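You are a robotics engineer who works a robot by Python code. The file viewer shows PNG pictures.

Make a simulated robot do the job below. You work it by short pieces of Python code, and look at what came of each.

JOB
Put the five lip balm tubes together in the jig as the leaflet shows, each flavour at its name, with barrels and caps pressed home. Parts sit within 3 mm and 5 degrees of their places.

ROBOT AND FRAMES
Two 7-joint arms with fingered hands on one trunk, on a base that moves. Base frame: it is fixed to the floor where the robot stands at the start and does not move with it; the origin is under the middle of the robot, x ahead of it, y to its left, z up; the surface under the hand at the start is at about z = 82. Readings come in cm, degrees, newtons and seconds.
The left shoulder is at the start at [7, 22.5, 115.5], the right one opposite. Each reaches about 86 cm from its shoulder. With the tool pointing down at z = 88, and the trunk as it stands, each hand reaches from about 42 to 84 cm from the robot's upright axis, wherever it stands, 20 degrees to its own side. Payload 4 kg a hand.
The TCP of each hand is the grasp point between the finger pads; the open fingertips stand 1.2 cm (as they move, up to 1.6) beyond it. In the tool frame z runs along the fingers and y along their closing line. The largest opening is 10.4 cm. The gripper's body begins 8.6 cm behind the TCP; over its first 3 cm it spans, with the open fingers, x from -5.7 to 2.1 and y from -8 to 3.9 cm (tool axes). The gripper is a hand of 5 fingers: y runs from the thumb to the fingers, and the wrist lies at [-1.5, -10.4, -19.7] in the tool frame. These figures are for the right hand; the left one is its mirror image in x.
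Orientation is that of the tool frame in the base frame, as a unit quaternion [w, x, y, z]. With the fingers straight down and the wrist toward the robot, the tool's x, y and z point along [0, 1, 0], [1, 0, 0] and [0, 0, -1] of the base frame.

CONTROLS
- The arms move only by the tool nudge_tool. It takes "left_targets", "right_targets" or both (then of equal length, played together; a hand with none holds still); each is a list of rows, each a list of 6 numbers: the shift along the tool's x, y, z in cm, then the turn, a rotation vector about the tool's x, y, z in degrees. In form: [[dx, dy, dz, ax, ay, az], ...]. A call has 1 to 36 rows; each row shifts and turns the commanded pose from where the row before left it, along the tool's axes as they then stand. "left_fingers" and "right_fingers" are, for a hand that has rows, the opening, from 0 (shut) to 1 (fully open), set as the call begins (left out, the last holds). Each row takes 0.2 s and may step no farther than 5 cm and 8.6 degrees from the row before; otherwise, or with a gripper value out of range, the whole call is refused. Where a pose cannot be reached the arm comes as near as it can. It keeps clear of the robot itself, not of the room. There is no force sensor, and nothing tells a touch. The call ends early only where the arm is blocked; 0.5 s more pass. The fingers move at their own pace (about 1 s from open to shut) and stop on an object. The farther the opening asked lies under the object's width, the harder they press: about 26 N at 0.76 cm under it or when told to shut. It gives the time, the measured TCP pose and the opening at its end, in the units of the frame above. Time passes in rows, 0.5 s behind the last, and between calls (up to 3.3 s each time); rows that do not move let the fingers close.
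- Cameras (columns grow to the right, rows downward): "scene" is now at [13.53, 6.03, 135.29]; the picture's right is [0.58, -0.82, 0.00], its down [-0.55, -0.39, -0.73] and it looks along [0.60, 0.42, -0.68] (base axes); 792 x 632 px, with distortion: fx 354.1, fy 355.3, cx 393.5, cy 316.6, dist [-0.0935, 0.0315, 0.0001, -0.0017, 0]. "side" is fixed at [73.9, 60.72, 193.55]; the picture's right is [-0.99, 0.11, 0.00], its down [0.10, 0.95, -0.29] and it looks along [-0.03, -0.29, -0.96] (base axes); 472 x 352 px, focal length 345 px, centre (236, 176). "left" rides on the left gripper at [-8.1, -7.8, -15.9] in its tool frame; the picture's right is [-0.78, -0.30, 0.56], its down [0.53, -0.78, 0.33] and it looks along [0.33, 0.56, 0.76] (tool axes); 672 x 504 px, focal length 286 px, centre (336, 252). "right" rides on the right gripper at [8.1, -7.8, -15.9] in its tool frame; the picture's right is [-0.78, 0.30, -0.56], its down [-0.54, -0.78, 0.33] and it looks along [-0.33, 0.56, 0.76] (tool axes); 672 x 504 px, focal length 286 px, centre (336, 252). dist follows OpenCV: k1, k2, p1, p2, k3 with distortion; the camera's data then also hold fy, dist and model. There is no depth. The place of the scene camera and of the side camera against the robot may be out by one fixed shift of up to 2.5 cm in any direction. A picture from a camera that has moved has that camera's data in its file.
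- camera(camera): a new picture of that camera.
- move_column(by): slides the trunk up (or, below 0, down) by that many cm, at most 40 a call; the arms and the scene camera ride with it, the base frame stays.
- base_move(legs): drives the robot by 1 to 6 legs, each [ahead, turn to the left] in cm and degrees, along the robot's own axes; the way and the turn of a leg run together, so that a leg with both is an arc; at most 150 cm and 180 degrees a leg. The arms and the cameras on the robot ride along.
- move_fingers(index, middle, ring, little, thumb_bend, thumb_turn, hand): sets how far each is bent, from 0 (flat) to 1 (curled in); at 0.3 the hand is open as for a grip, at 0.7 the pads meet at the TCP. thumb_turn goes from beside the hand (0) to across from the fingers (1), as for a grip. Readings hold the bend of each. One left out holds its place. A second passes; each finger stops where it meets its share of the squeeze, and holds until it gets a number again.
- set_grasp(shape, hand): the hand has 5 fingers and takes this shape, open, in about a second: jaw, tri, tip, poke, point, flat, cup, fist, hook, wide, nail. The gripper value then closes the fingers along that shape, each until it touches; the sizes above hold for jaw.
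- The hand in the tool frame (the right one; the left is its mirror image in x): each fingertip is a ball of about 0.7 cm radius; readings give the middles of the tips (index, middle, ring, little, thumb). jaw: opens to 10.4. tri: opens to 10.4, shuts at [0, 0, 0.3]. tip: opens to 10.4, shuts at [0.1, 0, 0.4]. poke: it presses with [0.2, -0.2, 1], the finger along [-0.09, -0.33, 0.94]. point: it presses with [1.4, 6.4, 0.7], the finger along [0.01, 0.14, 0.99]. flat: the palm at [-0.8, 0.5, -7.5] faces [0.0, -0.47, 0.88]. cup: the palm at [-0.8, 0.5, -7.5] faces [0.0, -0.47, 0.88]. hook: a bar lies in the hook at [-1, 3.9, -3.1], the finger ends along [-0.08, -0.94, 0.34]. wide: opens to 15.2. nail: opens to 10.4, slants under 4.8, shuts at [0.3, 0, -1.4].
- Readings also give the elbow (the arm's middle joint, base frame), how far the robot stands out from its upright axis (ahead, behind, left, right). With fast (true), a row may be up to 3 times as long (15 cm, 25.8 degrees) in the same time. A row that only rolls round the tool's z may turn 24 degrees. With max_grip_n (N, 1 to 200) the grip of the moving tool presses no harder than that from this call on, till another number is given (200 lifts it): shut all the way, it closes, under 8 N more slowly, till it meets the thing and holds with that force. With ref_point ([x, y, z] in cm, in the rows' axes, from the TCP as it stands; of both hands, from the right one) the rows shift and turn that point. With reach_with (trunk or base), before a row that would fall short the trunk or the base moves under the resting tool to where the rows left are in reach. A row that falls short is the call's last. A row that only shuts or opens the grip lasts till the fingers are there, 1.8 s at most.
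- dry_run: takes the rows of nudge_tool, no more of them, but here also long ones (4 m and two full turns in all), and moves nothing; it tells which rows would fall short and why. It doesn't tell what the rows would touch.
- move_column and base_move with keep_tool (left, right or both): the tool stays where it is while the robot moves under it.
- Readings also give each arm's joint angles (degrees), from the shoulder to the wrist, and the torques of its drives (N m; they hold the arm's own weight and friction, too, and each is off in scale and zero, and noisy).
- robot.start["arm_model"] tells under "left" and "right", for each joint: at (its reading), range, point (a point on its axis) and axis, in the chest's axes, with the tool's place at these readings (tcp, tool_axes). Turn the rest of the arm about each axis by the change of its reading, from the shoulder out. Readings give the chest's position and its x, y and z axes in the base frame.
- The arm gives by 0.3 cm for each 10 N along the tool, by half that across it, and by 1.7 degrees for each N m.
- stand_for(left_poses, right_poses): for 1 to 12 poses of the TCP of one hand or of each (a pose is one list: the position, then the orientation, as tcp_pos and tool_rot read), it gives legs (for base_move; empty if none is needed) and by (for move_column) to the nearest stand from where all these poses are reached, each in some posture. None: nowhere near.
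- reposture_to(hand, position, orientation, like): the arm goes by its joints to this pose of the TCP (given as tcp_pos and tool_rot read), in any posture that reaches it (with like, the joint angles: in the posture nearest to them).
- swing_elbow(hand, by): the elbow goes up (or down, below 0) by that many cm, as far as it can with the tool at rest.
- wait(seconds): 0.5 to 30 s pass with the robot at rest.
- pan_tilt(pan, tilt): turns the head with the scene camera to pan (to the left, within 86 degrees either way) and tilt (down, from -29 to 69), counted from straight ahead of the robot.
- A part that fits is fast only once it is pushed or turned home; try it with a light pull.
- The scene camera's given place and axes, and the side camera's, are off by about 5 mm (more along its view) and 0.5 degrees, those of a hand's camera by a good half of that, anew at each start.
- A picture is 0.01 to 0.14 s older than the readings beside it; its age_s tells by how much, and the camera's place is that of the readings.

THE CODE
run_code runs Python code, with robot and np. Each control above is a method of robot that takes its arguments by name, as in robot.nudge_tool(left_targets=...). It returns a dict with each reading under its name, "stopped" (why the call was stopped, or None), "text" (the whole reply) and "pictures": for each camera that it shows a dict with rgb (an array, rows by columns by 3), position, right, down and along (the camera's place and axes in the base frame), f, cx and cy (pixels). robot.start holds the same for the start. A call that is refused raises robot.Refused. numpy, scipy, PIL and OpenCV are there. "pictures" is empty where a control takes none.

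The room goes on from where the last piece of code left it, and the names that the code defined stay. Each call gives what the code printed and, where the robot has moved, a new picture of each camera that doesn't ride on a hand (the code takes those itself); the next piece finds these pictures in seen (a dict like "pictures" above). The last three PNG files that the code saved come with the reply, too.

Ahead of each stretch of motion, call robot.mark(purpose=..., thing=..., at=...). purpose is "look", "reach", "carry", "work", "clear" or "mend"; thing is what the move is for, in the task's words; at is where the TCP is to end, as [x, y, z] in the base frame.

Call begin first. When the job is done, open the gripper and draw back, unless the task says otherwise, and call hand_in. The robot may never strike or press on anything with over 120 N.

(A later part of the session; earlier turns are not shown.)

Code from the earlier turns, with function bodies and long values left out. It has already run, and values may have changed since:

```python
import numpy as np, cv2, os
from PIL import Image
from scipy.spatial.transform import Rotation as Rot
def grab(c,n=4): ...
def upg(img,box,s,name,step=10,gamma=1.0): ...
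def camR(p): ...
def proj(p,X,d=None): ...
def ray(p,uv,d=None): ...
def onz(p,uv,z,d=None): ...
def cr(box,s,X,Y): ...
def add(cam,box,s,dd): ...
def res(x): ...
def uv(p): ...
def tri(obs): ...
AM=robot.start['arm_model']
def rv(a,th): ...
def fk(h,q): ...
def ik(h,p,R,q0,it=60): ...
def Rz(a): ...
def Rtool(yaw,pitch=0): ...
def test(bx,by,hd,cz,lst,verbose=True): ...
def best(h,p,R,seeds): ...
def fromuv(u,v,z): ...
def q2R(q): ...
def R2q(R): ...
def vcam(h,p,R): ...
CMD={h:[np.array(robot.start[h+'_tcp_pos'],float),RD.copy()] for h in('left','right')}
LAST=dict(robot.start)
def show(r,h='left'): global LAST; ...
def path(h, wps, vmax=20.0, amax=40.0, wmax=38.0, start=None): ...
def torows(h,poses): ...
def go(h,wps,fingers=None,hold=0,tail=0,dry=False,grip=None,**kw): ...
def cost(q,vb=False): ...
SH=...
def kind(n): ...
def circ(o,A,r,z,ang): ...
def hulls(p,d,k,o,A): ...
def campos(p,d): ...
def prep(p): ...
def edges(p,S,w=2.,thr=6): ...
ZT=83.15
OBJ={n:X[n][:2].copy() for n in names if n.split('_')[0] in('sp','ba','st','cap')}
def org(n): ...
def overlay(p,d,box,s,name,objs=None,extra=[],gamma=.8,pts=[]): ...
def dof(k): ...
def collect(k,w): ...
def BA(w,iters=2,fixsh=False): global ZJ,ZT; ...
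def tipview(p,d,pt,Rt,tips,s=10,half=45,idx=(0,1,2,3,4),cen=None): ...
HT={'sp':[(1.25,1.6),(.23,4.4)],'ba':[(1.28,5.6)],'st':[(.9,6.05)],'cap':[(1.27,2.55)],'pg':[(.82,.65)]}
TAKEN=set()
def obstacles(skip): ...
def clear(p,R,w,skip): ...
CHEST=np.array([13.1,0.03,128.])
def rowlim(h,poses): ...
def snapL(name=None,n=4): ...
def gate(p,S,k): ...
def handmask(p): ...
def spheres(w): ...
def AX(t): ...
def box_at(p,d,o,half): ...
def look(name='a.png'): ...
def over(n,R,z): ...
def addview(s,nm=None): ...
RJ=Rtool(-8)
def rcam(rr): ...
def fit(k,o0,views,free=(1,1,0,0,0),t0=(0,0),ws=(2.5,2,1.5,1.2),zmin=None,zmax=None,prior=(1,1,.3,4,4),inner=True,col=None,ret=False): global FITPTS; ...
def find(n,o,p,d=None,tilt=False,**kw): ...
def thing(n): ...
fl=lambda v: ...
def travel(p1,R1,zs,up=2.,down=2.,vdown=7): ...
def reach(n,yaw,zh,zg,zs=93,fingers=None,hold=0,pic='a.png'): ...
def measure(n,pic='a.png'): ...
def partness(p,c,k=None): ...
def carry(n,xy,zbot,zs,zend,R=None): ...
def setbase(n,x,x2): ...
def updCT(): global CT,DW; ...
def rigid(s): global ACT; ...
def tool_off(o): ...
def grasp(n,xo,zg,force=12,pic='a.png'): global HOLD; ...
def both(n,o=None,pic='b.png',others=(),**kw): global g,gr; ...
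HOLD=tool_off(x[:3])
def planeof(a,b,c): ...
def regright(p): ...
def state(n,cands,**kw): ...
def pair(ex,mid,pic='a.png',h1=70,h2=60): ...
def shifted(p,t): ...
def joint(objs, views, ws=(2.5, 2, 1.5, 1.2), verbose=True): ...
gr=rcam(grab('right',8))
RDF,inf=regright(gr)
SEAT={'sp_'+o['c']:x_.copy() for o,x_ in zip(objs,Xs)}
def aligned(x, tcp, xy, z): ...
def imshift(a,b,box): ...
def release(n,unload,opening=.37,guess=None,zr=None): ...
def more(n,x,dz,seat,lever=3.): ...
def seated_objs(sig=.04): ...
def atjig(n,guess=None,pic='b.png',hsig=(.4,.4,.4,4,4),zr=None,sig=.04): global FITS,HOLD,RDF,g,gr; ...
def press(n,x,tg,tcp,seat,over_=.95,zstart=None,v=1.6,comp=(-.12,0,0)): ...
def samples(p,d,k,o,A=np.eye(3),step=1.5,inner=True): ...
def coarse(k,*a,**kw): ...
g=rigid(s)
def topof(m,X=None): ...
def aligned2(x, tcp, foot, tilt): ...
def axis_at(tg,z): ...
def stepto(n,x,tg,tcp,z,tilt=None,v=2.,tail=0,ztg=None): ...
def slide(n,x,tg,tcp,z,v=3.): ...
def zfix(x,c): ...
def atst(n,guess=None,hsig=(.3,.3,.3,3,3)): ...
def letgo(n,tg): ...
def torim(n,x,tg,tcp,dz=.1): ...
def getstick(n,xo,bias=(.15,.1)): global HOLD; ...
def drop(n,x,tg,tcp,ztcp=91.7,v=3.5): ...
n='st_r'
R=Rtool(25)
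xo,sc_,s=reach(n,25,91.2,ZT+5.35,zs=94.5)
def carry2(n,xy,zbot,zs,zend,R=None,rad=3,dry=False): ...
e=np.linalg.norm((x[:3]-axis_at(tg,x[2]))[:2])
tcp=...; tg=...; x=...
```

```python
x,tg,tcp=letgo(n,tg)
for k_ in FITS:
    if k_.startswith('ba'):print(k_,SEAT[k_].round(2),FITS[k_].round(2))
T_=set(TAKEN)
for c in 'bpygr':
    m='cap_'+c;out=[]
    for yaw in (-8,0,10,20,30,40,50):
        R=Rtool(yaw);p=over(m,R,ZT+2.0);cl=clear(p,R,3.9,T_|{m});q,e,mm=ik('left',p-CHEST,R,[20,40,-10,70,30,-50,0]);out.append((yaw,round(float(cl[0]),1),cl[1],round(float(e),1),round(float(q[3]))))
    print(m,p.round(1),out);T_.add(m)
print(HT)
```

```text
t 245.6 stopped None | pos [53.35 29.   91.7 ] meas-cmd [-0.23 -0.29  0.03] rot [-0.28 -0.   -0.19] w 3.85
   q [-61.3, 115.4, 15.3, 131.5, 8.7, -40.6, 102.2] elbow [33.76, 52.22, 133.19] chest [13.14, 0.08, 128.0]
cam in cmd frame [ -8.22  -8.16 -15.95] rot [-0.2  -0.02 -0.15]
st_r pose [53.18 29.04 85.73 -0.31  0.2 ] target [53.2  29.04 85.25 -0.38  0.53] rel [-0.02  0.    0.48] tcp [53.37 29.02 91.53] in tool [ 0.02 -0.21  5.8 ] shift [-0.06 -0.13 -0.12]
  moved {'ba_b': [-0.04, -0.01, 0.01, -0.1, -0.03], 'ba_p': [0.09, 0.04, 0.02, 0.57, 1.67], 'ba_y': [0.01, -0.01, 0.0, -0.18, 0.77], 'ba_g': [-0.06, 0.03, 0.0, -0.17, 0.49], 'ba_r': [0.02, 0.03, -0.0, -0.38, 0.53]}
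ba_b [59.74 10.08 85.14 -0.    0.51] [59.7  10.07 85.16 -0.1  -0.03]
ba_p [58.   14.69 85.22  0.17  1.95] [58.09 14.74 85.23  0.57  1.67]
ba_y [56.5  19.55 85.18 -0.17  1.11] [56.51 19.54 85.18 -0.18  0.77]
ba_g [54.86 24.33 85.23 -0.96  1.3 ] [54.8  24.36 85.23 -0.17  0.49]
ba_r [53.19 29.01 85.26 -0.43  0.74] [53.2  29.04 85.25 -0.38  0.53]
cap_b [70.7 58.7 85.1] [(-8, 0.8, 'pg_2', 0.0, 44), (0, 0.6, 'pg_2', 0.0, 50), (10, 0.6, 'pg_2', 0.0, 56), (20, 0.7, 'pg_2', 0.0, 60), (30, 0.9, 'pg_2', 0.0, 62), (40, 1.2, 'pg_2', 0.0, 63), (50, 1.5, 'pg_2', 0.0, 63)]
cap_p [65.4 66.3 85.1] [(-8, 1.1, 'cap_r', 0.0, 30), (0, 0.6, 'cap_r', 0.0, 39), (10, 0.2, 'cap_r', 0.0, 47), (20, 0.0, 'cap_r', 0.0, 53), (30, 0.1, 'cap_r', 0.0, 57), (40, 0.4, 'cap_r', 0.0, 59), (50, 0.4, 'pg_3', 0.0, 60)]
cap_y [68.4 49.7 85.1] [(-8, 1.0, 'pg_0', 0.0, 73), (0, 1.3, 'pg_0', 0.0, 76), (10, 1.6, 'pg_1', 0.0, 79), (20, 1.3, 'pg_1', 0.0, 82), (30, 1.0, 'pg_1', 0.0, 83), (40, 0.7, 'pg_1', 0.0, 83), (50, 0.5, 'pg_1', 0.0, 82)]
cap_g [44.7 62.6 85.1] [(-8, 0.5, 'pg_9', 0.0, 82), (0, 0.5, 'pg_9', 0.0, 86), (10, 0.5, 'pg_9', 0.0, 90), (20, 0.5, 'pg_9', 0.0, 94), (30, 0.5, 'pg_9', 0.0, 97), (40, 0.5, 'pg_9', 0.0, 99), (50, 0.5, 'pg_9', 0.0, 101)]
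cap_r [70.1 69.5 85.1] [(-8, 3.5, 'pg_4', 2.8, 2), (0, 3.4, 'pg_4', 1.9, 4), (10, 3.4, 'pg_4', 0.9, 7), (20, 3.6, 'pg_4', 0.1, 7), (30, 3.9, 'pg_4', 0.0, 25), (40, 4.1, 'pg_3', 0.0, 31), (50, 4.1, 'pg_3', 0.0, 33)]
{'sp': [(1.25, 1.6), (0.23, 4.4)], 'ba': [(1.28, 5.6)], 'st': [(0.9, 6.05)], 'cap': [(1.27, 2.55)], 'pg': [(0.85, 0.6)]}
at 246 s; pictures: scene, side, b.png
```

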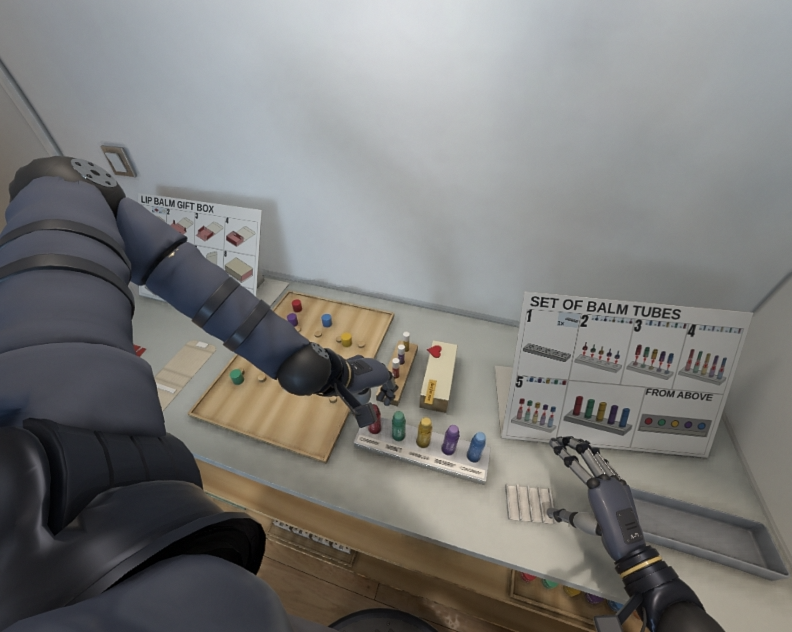

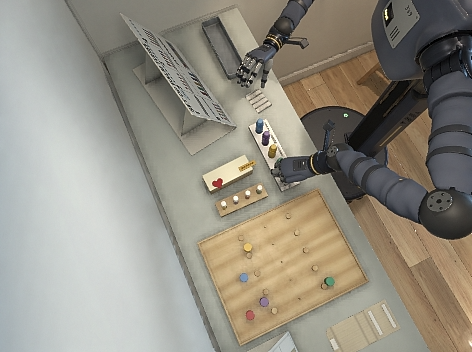

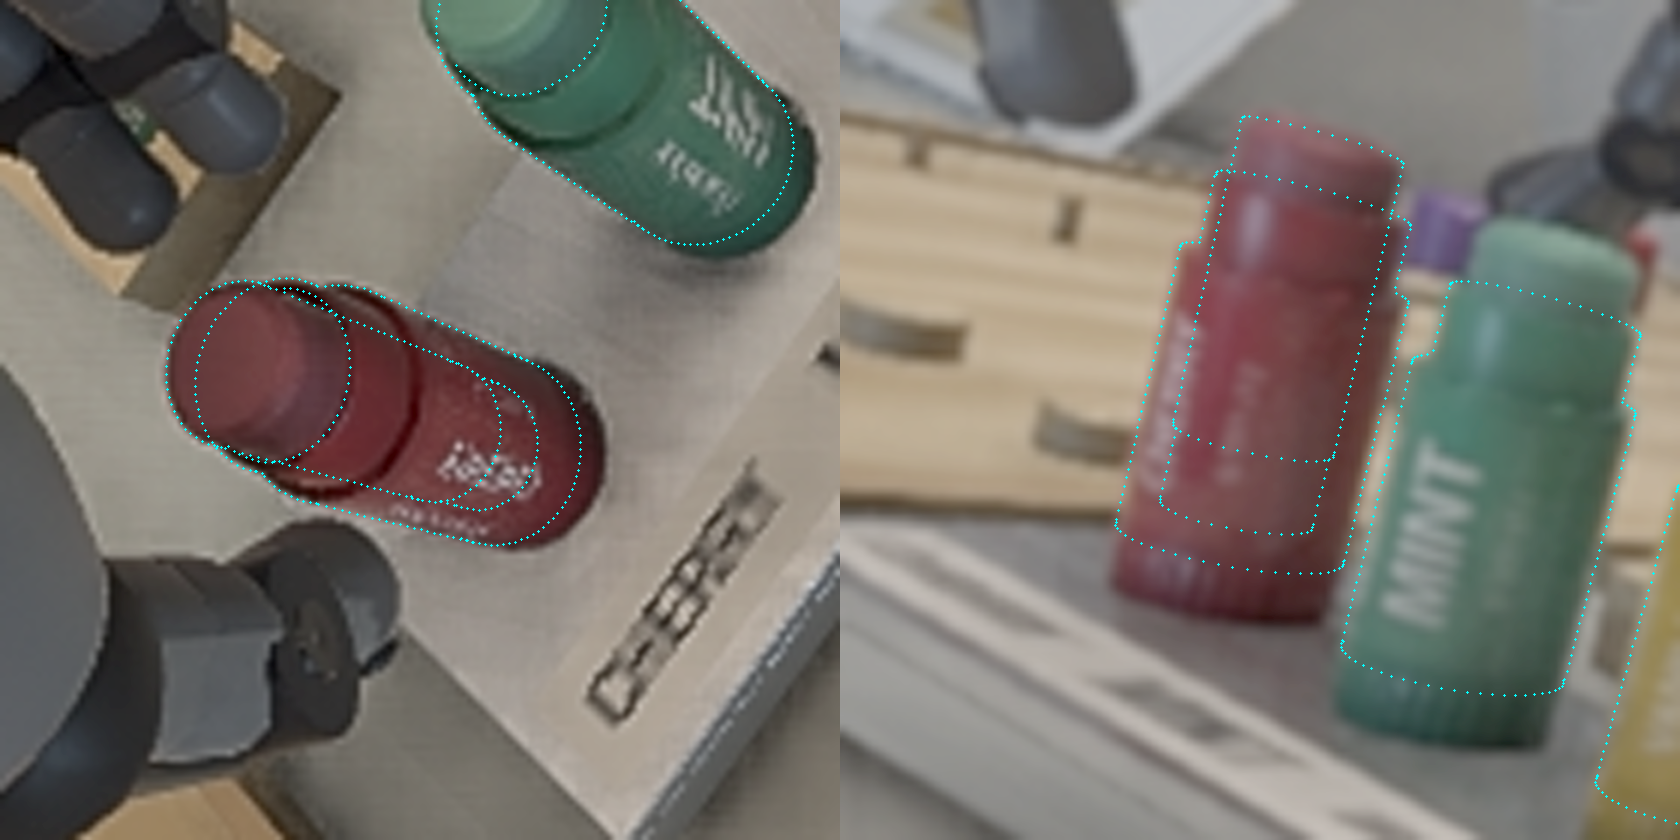

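```python
for k_ in FITS:
    if k_.startswith('ba'):SEAT[k_]=FITS[k_].copy()
n='cap_r'
R=Rtool(32);p=over(n,R,87.8)
S=spheres(3.9);C=over(n,R,ZT+2.1)+S[:,:3]@R.T
print('max v of fingers',max(uv(c_)[1]+r_ for c_,r_ in zip(C,S[:,3])), 'palm corner',uv(p+R@np.array([5.7,3.9,-10])))
sc=seen['scene']
d=robot.dry_run(left_targets=torows('left',path('left',travel(p,R,94.5)+[(over(n,R,ZT+2.0),R,0,5)])))['text'];print(d)
```

```text
max v of fingers 50.70530548122614 palm corner [90.53 51.02 97.8 ]
left hand would fall short: row 13, 14, 15, 16, 17, 18, 19, 20 (row 13: joint 1 at its end (1 is at the shoulder); short by 1.8 cm and 2.0 degrees; another posture of the arm reaches the last pose; with reach_with the robot looks for a place from which the rows are in reach)
left fingertips at the last pose, as now bent (base frame): [[72.7, 70.0, 84.9], [71.7, 71.4, 84.9], [68.1, 71.2, 91.1], [67.3, 72.0, 91.7], [67.6, 67.9, 85.0]]
at 246 s; pictures: scene, side
```

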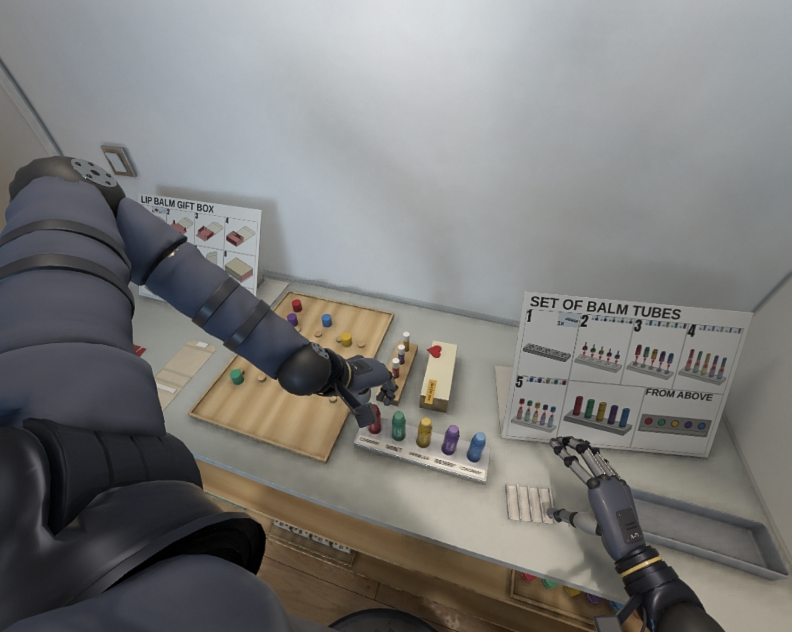

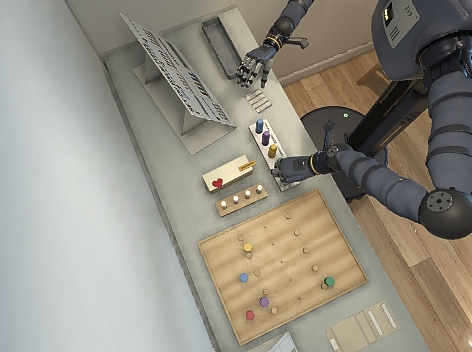

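```python
robot.mark(purpose='reach',thing=thing(n),at=fl(over(n,R,ZT+2.1)))
p0=CMD['left'][0]
r=go('left',[(p0+[0,0,1.5],None,.5,8),(p0+[.6,1,3.3],None,0,10)])
r=robot.swing_elbow(hand='left',by=-29);show(r,'left');print(r['text'][:300])
d=robot.dry_run(left_targets=torows('left',path('left',[(np.r_[p[:2],94.5],R,4),(p+[0,0,2],R,0,13),(p,R,0,7),(over(n,R,ZT+2.0),R,0,5)])))['text'];print(d)
```

```text
t 246.8 stopped None | pos [53.98 30.2  95.31] meas-cmd [-0.2  -0.09  0.34] rot [-0.28 -0.   -0.19] w 3.89
   q [-46.7, 114.7, 6.6, 133.3, 17.0, -37.0, 96.0] elbow [31.66, 52.44, 136.11] chest [13.16, 0.07, 128.0]
t 248.1 stopped None | pos [53.97 30.22 95.32] meas-cmd [-0.21 -0.07  0.35] rot [-0.21 -0.09 -0.19] w 3.89
   q [-61.8, 100.1, 29.2, 133.4, 29.2, -43.5, 72.8] elbow [26.64, 55.07, 129.3] chest [13.11, 0.07, 127.9]
time: 248.1
left_tcp_pos: [53.97, 30.22, 95.32]
left_tool_rot: [0.003, 0.756, 0.655, 0.0]
left_grip_width: 3.89
left_shape: tri
left_bend: [0.55, 0.56, 0.95, 0.96, 0.55, 1.0]
left_fingertips: [[-0.87, 2.59, 0.39], [0.75, 2.62, 0.42], [2.55, -0.75, -5.49], [3.66, -0.84, -6.18], [0.01, -2.76, 0.32]]
l
left hand would fall short: row 12, 13, 14, 15, 16, 17, 18, 19 (row 12: joint 1 at its end (1 is at the shoulder); short by 1.4 cm and 2.0 degrees; another posture of the arm reaches the last pose; with reach_with the robot looks for a place from which the rows are in reach)
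left fingertips at the last pose, as now bent (base frame): [[72.7, 70.1, 84.9], [71.7, 71.4, 84.9], [68.0, 71.1, 90.8], [67.3, 72.1, 91.5], [67.5, 67.9, 85.0]]
at 248 s; pictures: scene, side
```

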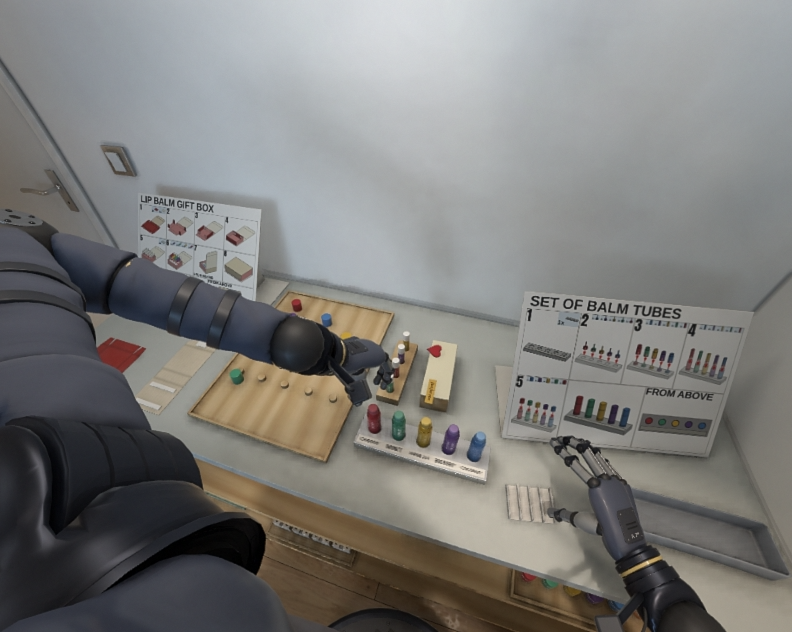

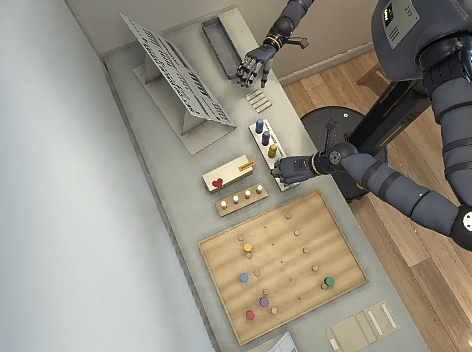

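```python
q0=np.array(LAST['left_joint angles'] if False else r['left_joint angles']);print(q0,CHEST)
rg=np.array(AM['left']['range'])
t,Rt,pts,axs=fk('left',q0);print('pts',(pts+CHEST).round(1),'axes',axs.round(2))
def jac(q):
    t,Rt,pts,axs=fk('left',q);return np.r_[np.cross(axs,t-pts).T,20*axs.T],t,Rt,pts
def track(q,p,R,it=8):
    for k in range(it):
        J,t,Rt,pts=jac(q);e=np.r_[p-CHEST-t,20*Rot.from_matrix(R@Rt.T).as_rotvec()]
        dq=np.degrees(J.T@np.linalg.solve(J@J.T+.05*np.eye(6),e));q=q+dq*min(1,10/max(1e-9,np.abs(dq).max()))
    return q
def swingsim(q,p,R,zend=108):
    out=[q.copy()];prev=None
    for k in range(200):
        J,t,Rt,pts=jac(q);nv=np.linalg.svd(J)[2][-1]
        if prev is None:
            if fk('left',q+nv)[2][3,2]>pts[3,2]:nv=-nv
        elif nv@prev<0:nv=-nv
        prev=nv;q=track(q+3*nv,p,R,3);out.append(q.copy())
        if fk('left',q)[2][3,2]+CHEST[2]<zend:break
    return np.array(out)
p0,R0=CMD['left']
for tgt,yaw in [((56,36),-8),((58,45),-8),((58,45),10),((60,50),-8),((62,52),10),((62,52),20),((58,55),-8),((65,58),20),((68,50),10),((68,50),-8)]:
    q=q0.copy();P=np.r_[tgt,94.5];lo=q[0]
    for s_ in np.linspace(0,1,15):
        q=track(q,p0+(P-p0)*s_,Rtool(-8+(yaw+8)*s_));lo=min(lo,q[0])
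    Q=swingsim(q,P,Rtool(yaw));print(tgt,yaw,'min q1 on way',round(lo),'at',q.round(0),'swing: q1',Q[:,0].min().round(),Q[:,0].max().round(),'end',Q[-1].round(0))
```

```text
[-61.8 100.1  29.2 133.4  29.2 -43.5  72.8] [ 13.1    0.03 128.  ]
pts [[ 20.1  15.5 128. ]
 [ 20.1  22.5 128. ]
 [ 21.6  32.2 128.8]
 [ 26.9  54.8 129.7]
 [ 33.2  48.8 124.6]
 [ 43.8  33.2 115.1]
 [ 47.1  32.7 110.7]] axes [[ 0.   -1.   -0.  ]
 [ 0.47  0.   -0.88]
 [-0.15 -0.98 -0.08]
 [-0.53  0.15 -0.84]
 [-0.5   0.74  0.45]
 [-0.79 -0.19 -0.58]
 [-0.6   0.09  0.8 ]]
(56, 36) -8 min q1 on way -63 at [-56.  94.  26. 124.  41. -36.  54.] swing: q1 -198.0 -56.0 end [-194.  129.  190.  124.   46.  -68.   14.]
(58, 45) -8 min q1 on way -63 at [-53.  86.  30. 110.  67. -33.  19.] swing: q1 -53.0 -13.0 end [-13.  51.  19. 110.  57. -67.  -4.]
(58, 45) 10 min q1 on way -63 at [-55.  88.  30. 115.  45. -41.  57.] swing: q1 -55.0 -13.0 end [-13.  50.  16. 115.  41. -70.  20.]
(60, 50) -8 min q1 on way -63 at [-53.  90.  28.  99.  84. -29.   2.] swing: q1 -53.0 -6.0 end [ -6.  51.  19.  99.  61. -68. -14.]
(62, 52) 10 min q1 on way -63 at [-55.  95.  27.  98.  62. -30.  41.] swing: q1 -188.0 -55.0 end [-182.  128.  195.   98.   48.  -67.    8.]
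(62, 52) 20 min q1 on way -63 at [-57.  96.  29. 101.  51. -36.  61.] swing: q1 -186.0 -57.0 end [-182.  130.  193.  101.   39.  -70.   20.]
(58, 55) -8 min q1 on way -63 at [-54.  83.  33.  93.  95. -34. -15.] swing: q1 -54.0 -8.0 end [ -8.  50.  27.  93.  65. -71. -24.]
(65, 58) 20 min q1 on way -63 at [-60. 104.  26.  85.  71. -25.  46.] swing: q1 -173.0 -60.0 end [-171.  131.  193.   85.   41.  -68.    8.]
(68, 50) 10 min q1 on way -63 at [-61. 113.  25.  90.  66. -21.  53.] swing: q1 -166.0 -61.0 end [-166.  131.  181.   90.   43.  -68.    9.]
(68, 50) -8 min q1 on way -65 at [-65. 110.  30.  83. 112. -18.  -9.] swing: q1 -164.0 -65.0 end [-164.  132.  184.   83.   56.  -69.  -17.]
at 248 s; pictures: none, as the robot has not moved
```

```python
for P,yaw in [((64,56,96),20),((67,62,96),28),((70.1,69.5,95),32),((60,47,96),10)]:
    P=np.array(P,float);R=Rtool(yaw)
    for seed in ([20,45,-5,70,35,-60,0],[0,55,20,70,50,-60,0]):
        qg,e,m=ik('left',P-CHEST,R,seed);print(P,yaw,qg.round(0),round(e,2),round(m))
        L=[]
        for s_ in np.linspace(0,1,9):
            t,Rt,pts,axs=fk('left',q0+(qg-q0)*s_);L.append(np.r_[t+CHEST,np.degrees(np.arccos(-Rt[2,2]))].round(0).astype(int).tolist())
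        print('   ',L)
```

```text
[64. 56. 96.] 20 [  5.  53.  12.  91.  43. -69.  14.] 0.0 46
code110:8: RuntimeWarning: invalid value encountered in arccos
  t,Rt,pts,axs=fk('left',q0+(qg-q0)*s_);L.append(np.r_[t+CHEST,np.degrees(np.arccos(-Rt[2,2]))].round(0).astype(int).tolist())
code110:8: RuntimeWarning: invalid value encountered in cast
  t,Rt,pts,axs=fk('left',q0+(qg-q0)*s_);L.append(np.r_[t+CHEST,np.degrees(np.arccos(-Rt[2,2]))].round(0).astype(int).tolist())
    [[54, 30, 95, 0], [58, 37, 98, 7], [60, 44, 99, 12], [61, 49, 101, 15], [61, 54, 101, 15], [61, 57, 101, 13], [61, 58, 99, 10], [62, 58, 98, 5], [64, 56, 96, -9223372036854775808]]
[64. 56. 96.] 20 [  5.  53.  12.  92.  43. -69.  15.] 0.01 46
    [[54, 30, 95, 0], [58, 37, 98, 7], [60, 44, 99, 12], [61, 49, 101, 15], [61, 54, 101, 15], [61, 57, 101, 13], [61, 58, 99, 10], [62, 58, 98, 5], [64, 56, 96, 0]]
[67. 62. 96.] 28 [ 18.  52.   7.  76.  39. -68.  13.] 0.0 47
    [[54, 30, 95, 0], [59, 39, 98, 9], [62, 47, 101, 15], [63, 54, 102, 18], [62, 59, 103, 18], [62, 63, 102, 16], [63, 65, 100, 12], [64, 64, 98, 6], [67, 62, 96, -9223372036854775808]]
[67. 62. 96.] 28 [ 18.  53.   5.  76.  40. -67.  14.] 0.0 48
    [[54, 30, 95, 0], [59, 39, 98, 9], [61, 47, 100, 15], [62, 54, 102, 18], [62, 59, 103, 18], [62, 63, 102, 15], [63, 64, 100, 11], [64, 64, 98, 6], [67, 62, 96, -9223372036854775808]]
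[70.1 69.5 95. ] 32 [ 38.  50.  -0.  47.  37. -60.   0.] 0.01 45
    [[54, 30, 95, 0], [61, 41, 99, 12], [64, 52, 103, 20], [64, 62, 105, 24], [63, 69, 105, 23], [63, 73, 103, 19], [63, 75, 100, 13], [66, 73, 97, 6], [70, 69, 95, -9223372036854775808]]
[70.1 69.5 95. ] 32 [ 38.  51.  -2.  47.  39. -59.   1.] 0.0 45
    [[54, 30, 95, 0], [61, 41, 99, 12], [64, 52, 102, 19], [64, 61, 105, 23], [63, 69, 105, 22], [63, 73, 103, 18], [64, 74, 100, 13], [66, 73, 97, 6], [70, 69, 95, -9223372036854775808]]
[60. 47. 96.] 10 [ -7.  52.  15. 110.  44. -71.  17.] 0.0 34
    [[54, 30, 95, 0], [56, 35, 97, 6], [57, 40, 98, 9], [58, 44, 99, 11], [58, 47, 99, 11], [58, 49, 99, 10], [58, 49, 98, 7], [59, 49, 97, 4], [60, 47, 96, -9223372036854775808]]
[60. 47. 96.] 10 [ -7.  51.  15. 110.  44. -72.  17.] 0.0 34
    [[54, 30, 95, 0], [56, 35, 97, 6], [58, 40, 98, 9], [58, 44, 99, 11], [58, 47, 99, 11], [58, 49, 99, 10], [58, 49, 98, 7], [59, 49, 97, 4], [60, 47, 96, -9223372036854775808]]
at 248 s; pictures: none, as the robot has not moved
```

```python
P=np.array([64,56,96.]);R20=Rtool(20);qg,e,m=ik('left',P-CHEST,R20,[30,35,-15,85,20,-70,20]);print(qg.round(0))
for s_ in np.linspace(0,1,7):
    t,Rt,pts,axs=fk('left',q0+(qg-q0)*s_);print((t+CHEST).round(0),(pts[3]+CHEST).round(0))
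    assert t[2]+CHEST[2]>94.9 and t[1]<62
qq=Rot.from_matrix(R20).as_quat();quat=[float(qq[3]),*map(float,qq[:3])]
r=robot.reposture_to(hand='left',position=fl(P),orientation=quat,like=[float(a) for a in qg]);CMD['left']=[P.copy(),R20.copy()];show(r,'left')
R=Rtool(32);p=over(n,R,87.8)
w=[(np.r_[p[:2],93],R,3),(p+[0,0,2],R,0,13),(p,R,0,7)]
d=robot.dry_run(left_targets=torows('left',path('left',w+[(over(n,R,ZT+2.0),R,0,5)])))['text'];print(d)
assert 'every row' in d and np.linalg.norm(np.array(r['left_tcp_pos'])-P)<.8
r=go('left',w);xo,sc_,s=measure(n)
```

```text
[  4.  55.  10.  91.  45. -68.  16.]
[54. 30. 95.] [ 27.  55. 130.]
[58. 39. 98.] [ 23.  55. 128.]
[ 60.  47. 100.] [ 20.  55. 125.]
[ 61.  53. 101.] [ 19.  55. 121.]
[ 61.  57. 100.] [ 19.  54. 117.]
[62. 58. 98.] [ 20.  52. 113.]
[64. 56. 96.] [ 23.  50. 110.]
t 250.9 stopped None | pos [64.07 55.9  96.12] meas-cmd [ 0.07 -0.1   0.12] rot [-0.16 -0.03 -0.05] w 3.89
   q [4.5, 54.9, 10.1, 91.5, 44.4, -68.0, 16.1] elbow [23.53, 49.82, 109.5] chest [13.08, 0.01, 128.07]
every row is in reach
left fingertips at the last pose, as now bent (base frame): [[72.9, 70.2, 84.7], [71.9, 71.6, 84.7], [68.2, 71.3, 90.6], [67.6, 72.2, 91.3], [67.8, 68.0, 84.8]]
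t 253.1 stopped None | pos [70.26 69.42 87.94] meas-cmd [ 0.14 -0.11  0.14] rot [ 0.1  -0.06 -0.05] w 3.89
   q [39.9, 46.9, -3.8, 34.6, 39.6, -47.9, -4.2] elbow [35.87, 46.62, 111.9] chest [13.07, 0.02, 128.07]
cam in cmd frame [ -8.11  -7.82 -15.9 ] rot [ 0.23 -0.05  0.16]
cap_r found [70.16 69.55 83.09] shift [0.07 0.01] [(172, 0.12)] 0.79 tool [ 0.   -0.07  4.7 ]
at 253 s; pictures: scene, side, a.png
```

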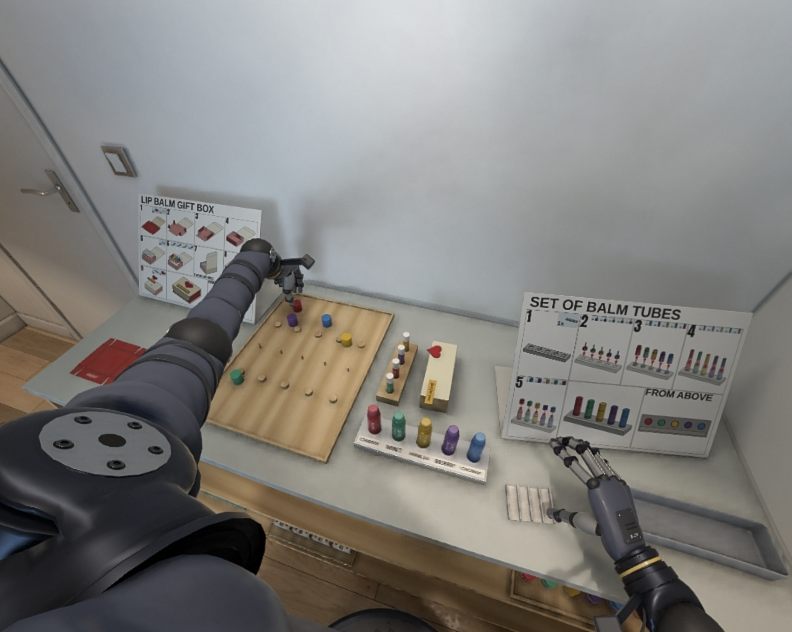

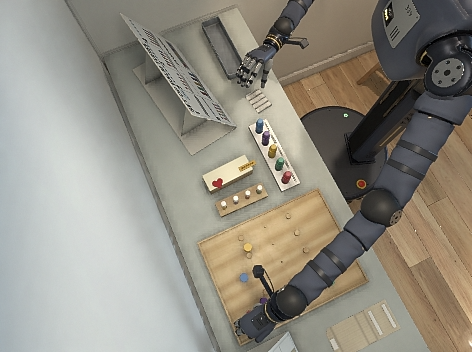

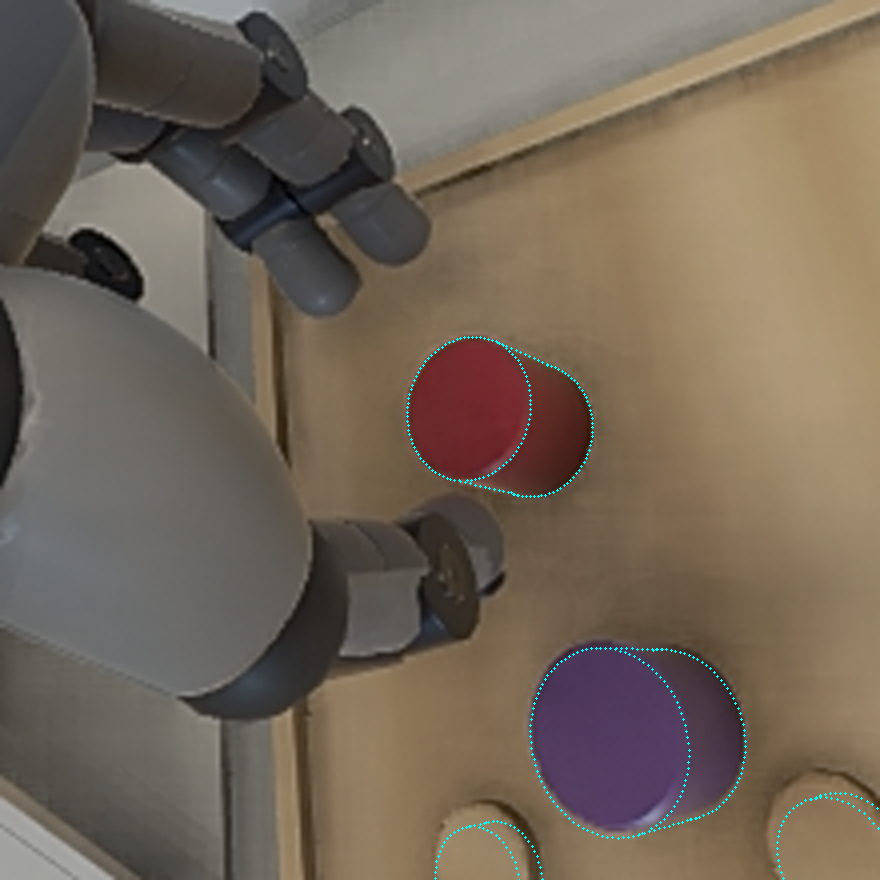

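```python
x2,info,sc2=find('cap_p',org('cap_p'),rigid(s));print(x2,OBJ['cap_p'],info,sc2)
cl=clear(np.r_[xo[:2],ZT+2.0],R,3.9,TAKEN|{n});print(cl)
assert cl[0]>.45
xt,sc_,w=grasp(n,xo,ZT+1.95,force=9)
```

```text
[65.48 66.31 83.09  0.    0.  ] [65.39 66.29] [(171, 0.1)] 0.83
(np.float64(0.4739951760695631), 'cap_p')
t 254.6 stopped None | pos [70.06 69.46 85.11] meas-cmd [-0.05 -0.04  0.07] rot [ 0.1  -0.06 -0.05] w 3.89
   q [42.0, 44.9, -3.9, 27.4, 40.4, -43.0, -8.4] elbow [37.4, 45.71, 111.97] chest [13.05, 0.03, 128.07]
t 256.1 stopped None | pos [70.09 69.45 85.06] meas-cmd [-0.02 -0.05  0.02] rot [ 0.1  -0.06 -0.05] w 1.97
   q [42.2, 44.9, -3.9, 27.1, 40.3, -42.9, -8.5] elbow [36.92, 45.65, 112.1] chest [13.06, 0.02, 128.06]
cam in cmd frame [ -8.    -7.9  -16.03] rot [0.09 0.02 0.15]
cap_r held [0.02 0.16 2.  ] tilt [0.13 1.58] [(185, 0.16)] 0.62 tips [[-0.94, 1.68, 0.35], [0.93, 1.62, 0.34], [-0.06, -1.77, 0.34]]
at 256 s; pictures: scene, side, a.png
```

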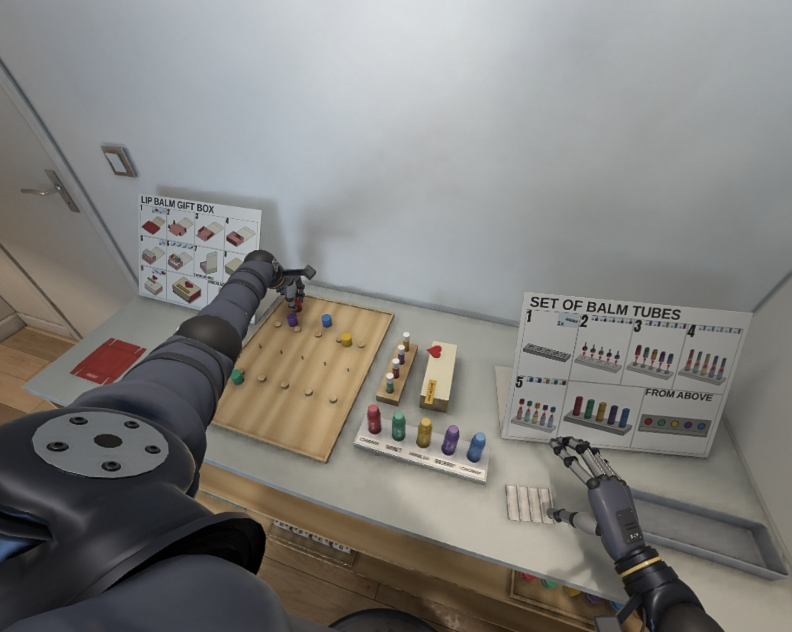

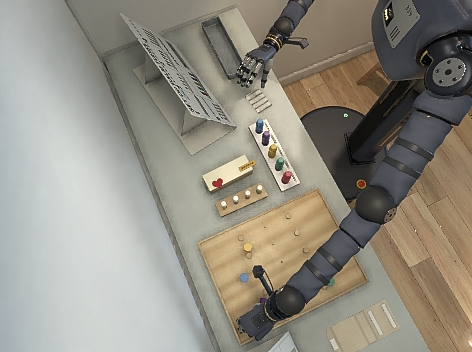

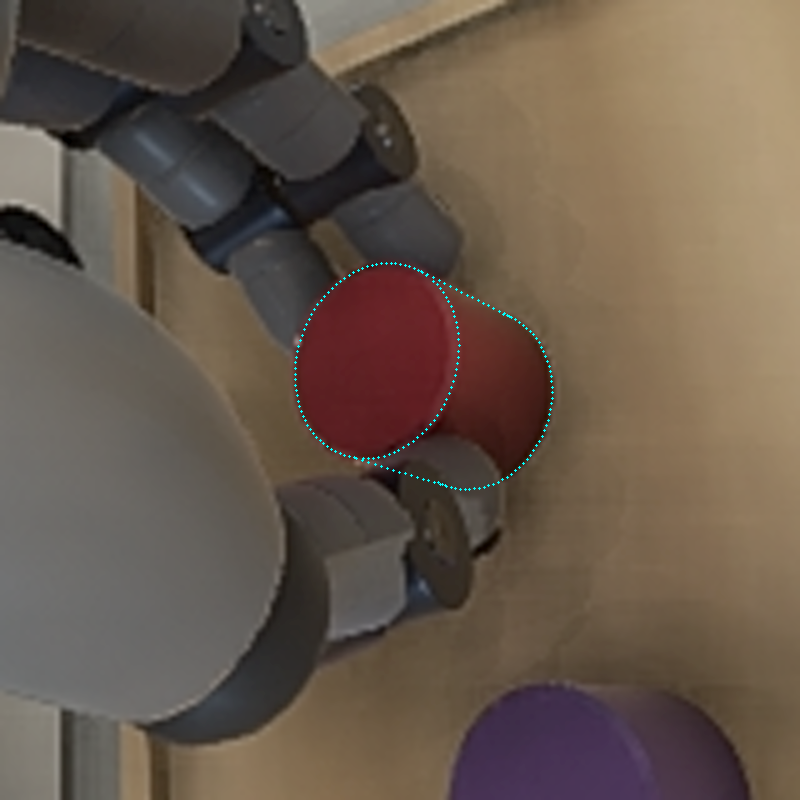

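```python
def carrycap(n,bias=(.1,.05),zbot=92.15):
    tg=SEAT['ba_'+n[-1]];tgt=np.r_[axis_at(tg,zbot)[:2]+bias,zbot]-RJ@HOLD;p0=CMD['left'][0];zt=tgt[2]+1.3
    v0,v1=uv(p0)[1],uv(tgt)[1];f=np.clip((v0-19)/(v0-v1),.2,.85);pm=np.r_[(p0+(tgt-p0)*f)[:2],zt]
    w=[(p0+[0,0,1.5],None,0,6),(p0+[0,0,5.5],None,2.2,15),(pm,RJ,3),(np.r_[tgt[:2],zt],RJ,1.1),(tgt,RJ,0,3.5)]
    d=robot.dry_run(left_targets=torows('left',path('left',w)))['text'];assert 'every row' in d,d
    robot.mark(purpose='carry',thing=thing(n),at=fl([tgt[0],tgt[1],89.6+HOLD[2]]))
    r=go('left',w);assert not r['stopped']
def atcap(n,guess=None,hsig=(.3,.3,.3,3,3)):
    x,tg,tcp=atjig(n,guess,hsig=hsig)
    print('foot - axis',(x[:3]-axis_at(tg,x[2]))[:2],'over shoulder',round(x[2]-tg[2]-SH['aH'],2))
    mid=topof(0,tg)
    Image.fromarray(np.hstack([upg(g['rgb'],box_at(g,None,mid,42),8,'c.png'),upg(gr['rgb'],box_at(gr,RDF,mid,42),8,'c.png',gamma=.7)])).save('c.png')
    return x,tg,tcp
HOLD=tool_off(xt[:3])
carrycap(n)
x,tg,tcp=atcap(n)
```

```text
t 260.2 stopped None | pos [53.38 28.97 94.24] meas-cmd [ 0.13 -0.13  0.09] rot [-0.25 -0.06 -0.03] w 1.96
   q [-12.8, 46.1, 0.9, 134.0, 34.0, -74.3, 23.1] elbow [16.94, 46.03, 105.38] chest [13.06, 0.02, 128.07]
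cam in cmd frame [ -7.98  -7.82 -16.01] rot [-0.31  0.11  0.14]
cap_r pose [53.27 28.99 92.25  0.42  1.06] target [53.22 29.05 85.25 -0.24  0.55] rel [ 0.05 -0.07  6.99] tcp [53.28 29.04 94.01] in tool [-0.04 -0.    1.77] shift [-0.   -0.05 -0.13]
  moved {'ba_b': [0.02, 0.04, 0.03, 0.47, 0.05], 'ba_p': [0.03, 0.01, 0.02, 0.75, 1.25], 'ba_y': [0.02, 0.01, -0.01, -0.03, 0.57], 'ba_g': [0.03, -0.0, 0.0, -0.17, 0.2], 'ba_r': [0.01, 0.01, -0.0, -0.24, 0.55]}
foot - axis [-0.02 -0.1 ] over shoulder 2.61
at 260 s; pictures: scene, side, b.png, c.png
```

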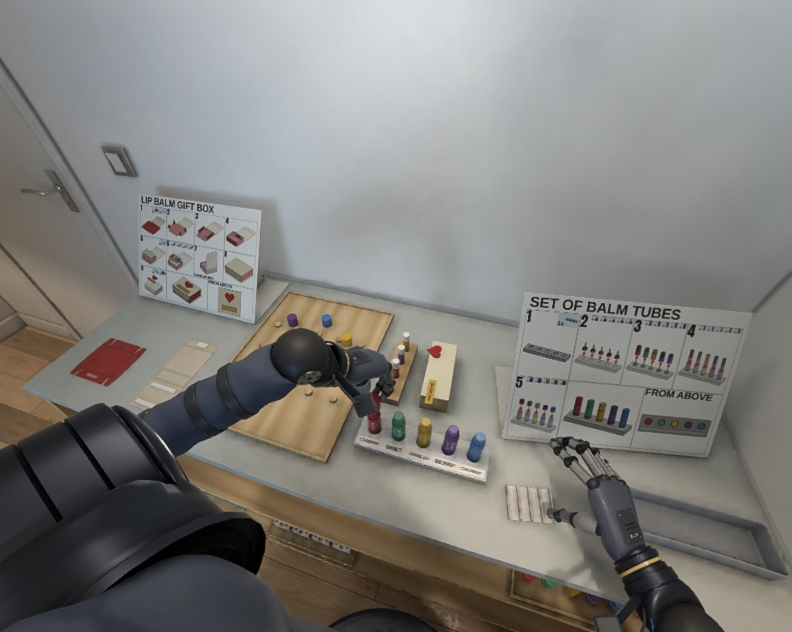

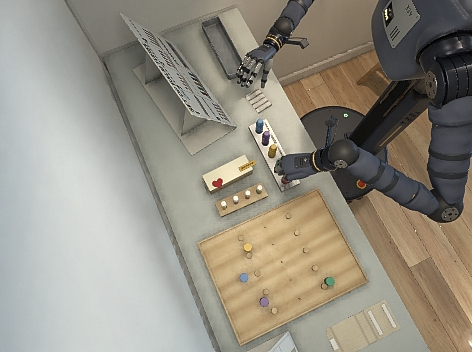

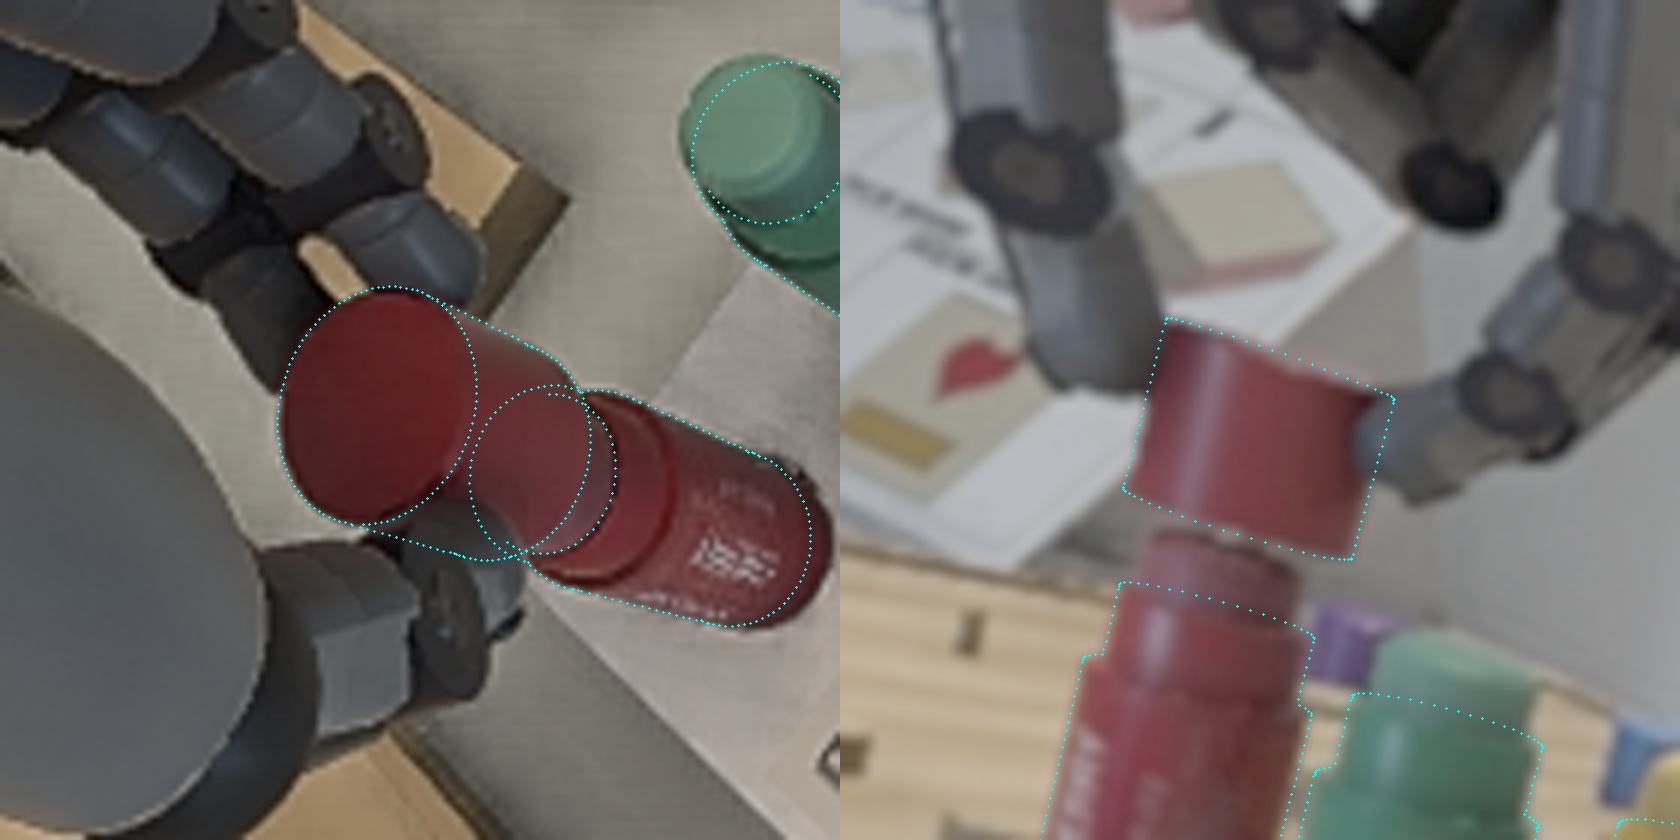

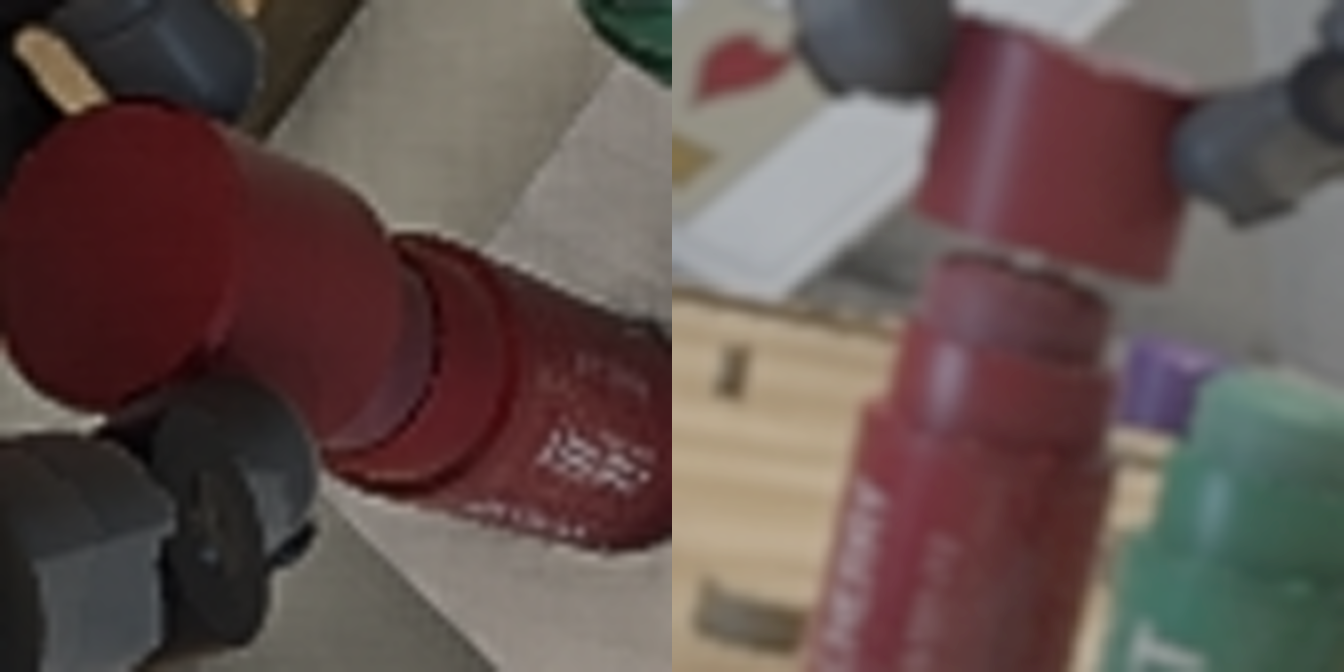

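```python
def toneck(n,x,tg,tcp,dz=.22):
    z=topof(0,tg)[2]+dz;tl=tg[3:] if np.abs(x[3:]-tg[3:]).max()>1.2 else x[3:]
    p1,R=aligned2(x,tcp,axis_at(tg,x[2]-.2),tl);f=axis_at(tg,z);p,R=aligned2(x,tcp,f,tl)
    r=go('left',[(p1,R,.08,2.),(p,R,0,2.5)],amax=8,wmax=12,vmax=4);assert not r['stopped']
    return atcap(n,np.r_[f,tl],hsig=(.2,.2,.2,1.5,1.5))
x,tg,tcp=toneck(n,x,tg,tcp)
```

```text
t 261.2 stopped None | pos [53.39 29.06 92.88] meas-cmd [ 0.14 -0.14 -0.09] rot [-0.09 -0.08  0.13] w 1.96
   q [-13.9, 45.4, 0.2, 132.7, 32.6, -72.2, 22.4] elbow [16.38, 45.99, 105.1] chest [13.06, 0.01, 128.07]
cam in cmd frame [ -8.08  -7.74 -15.83] rot [-0.15  0.02  0.11]
cap_r pose [53.29 29.07 90.99  0.19  1.7 ] target [53.21 29.07 85.25 -0.21  0.54] rel [0.08 0.   5.74] tcp [53.32 29.12 92.78] in tool [-0.05 -0.02  1.79] shift [-0.03 -0.02 -0.1 ]
  moved {'ba_b': [-0.02, -0.02, 0.02, -0.49, 0.26], 'ba_p': [0.04, 0.04, 0.02, 1.06, 1.22], 'ba_y': [-0.0, -0.01, -0.01, -0.4, 0.73], 'ba_g': [0.01, 0.01, 0.0, -0.2, 0.44], 'ba_r': [0.0, 0.03, -0.0, -0.21, 0.54]}
foot - axis [ 0.03 -0.02] over shoulder 1.35
at 261 s; pictures: scene, side, b.png, c.png
```

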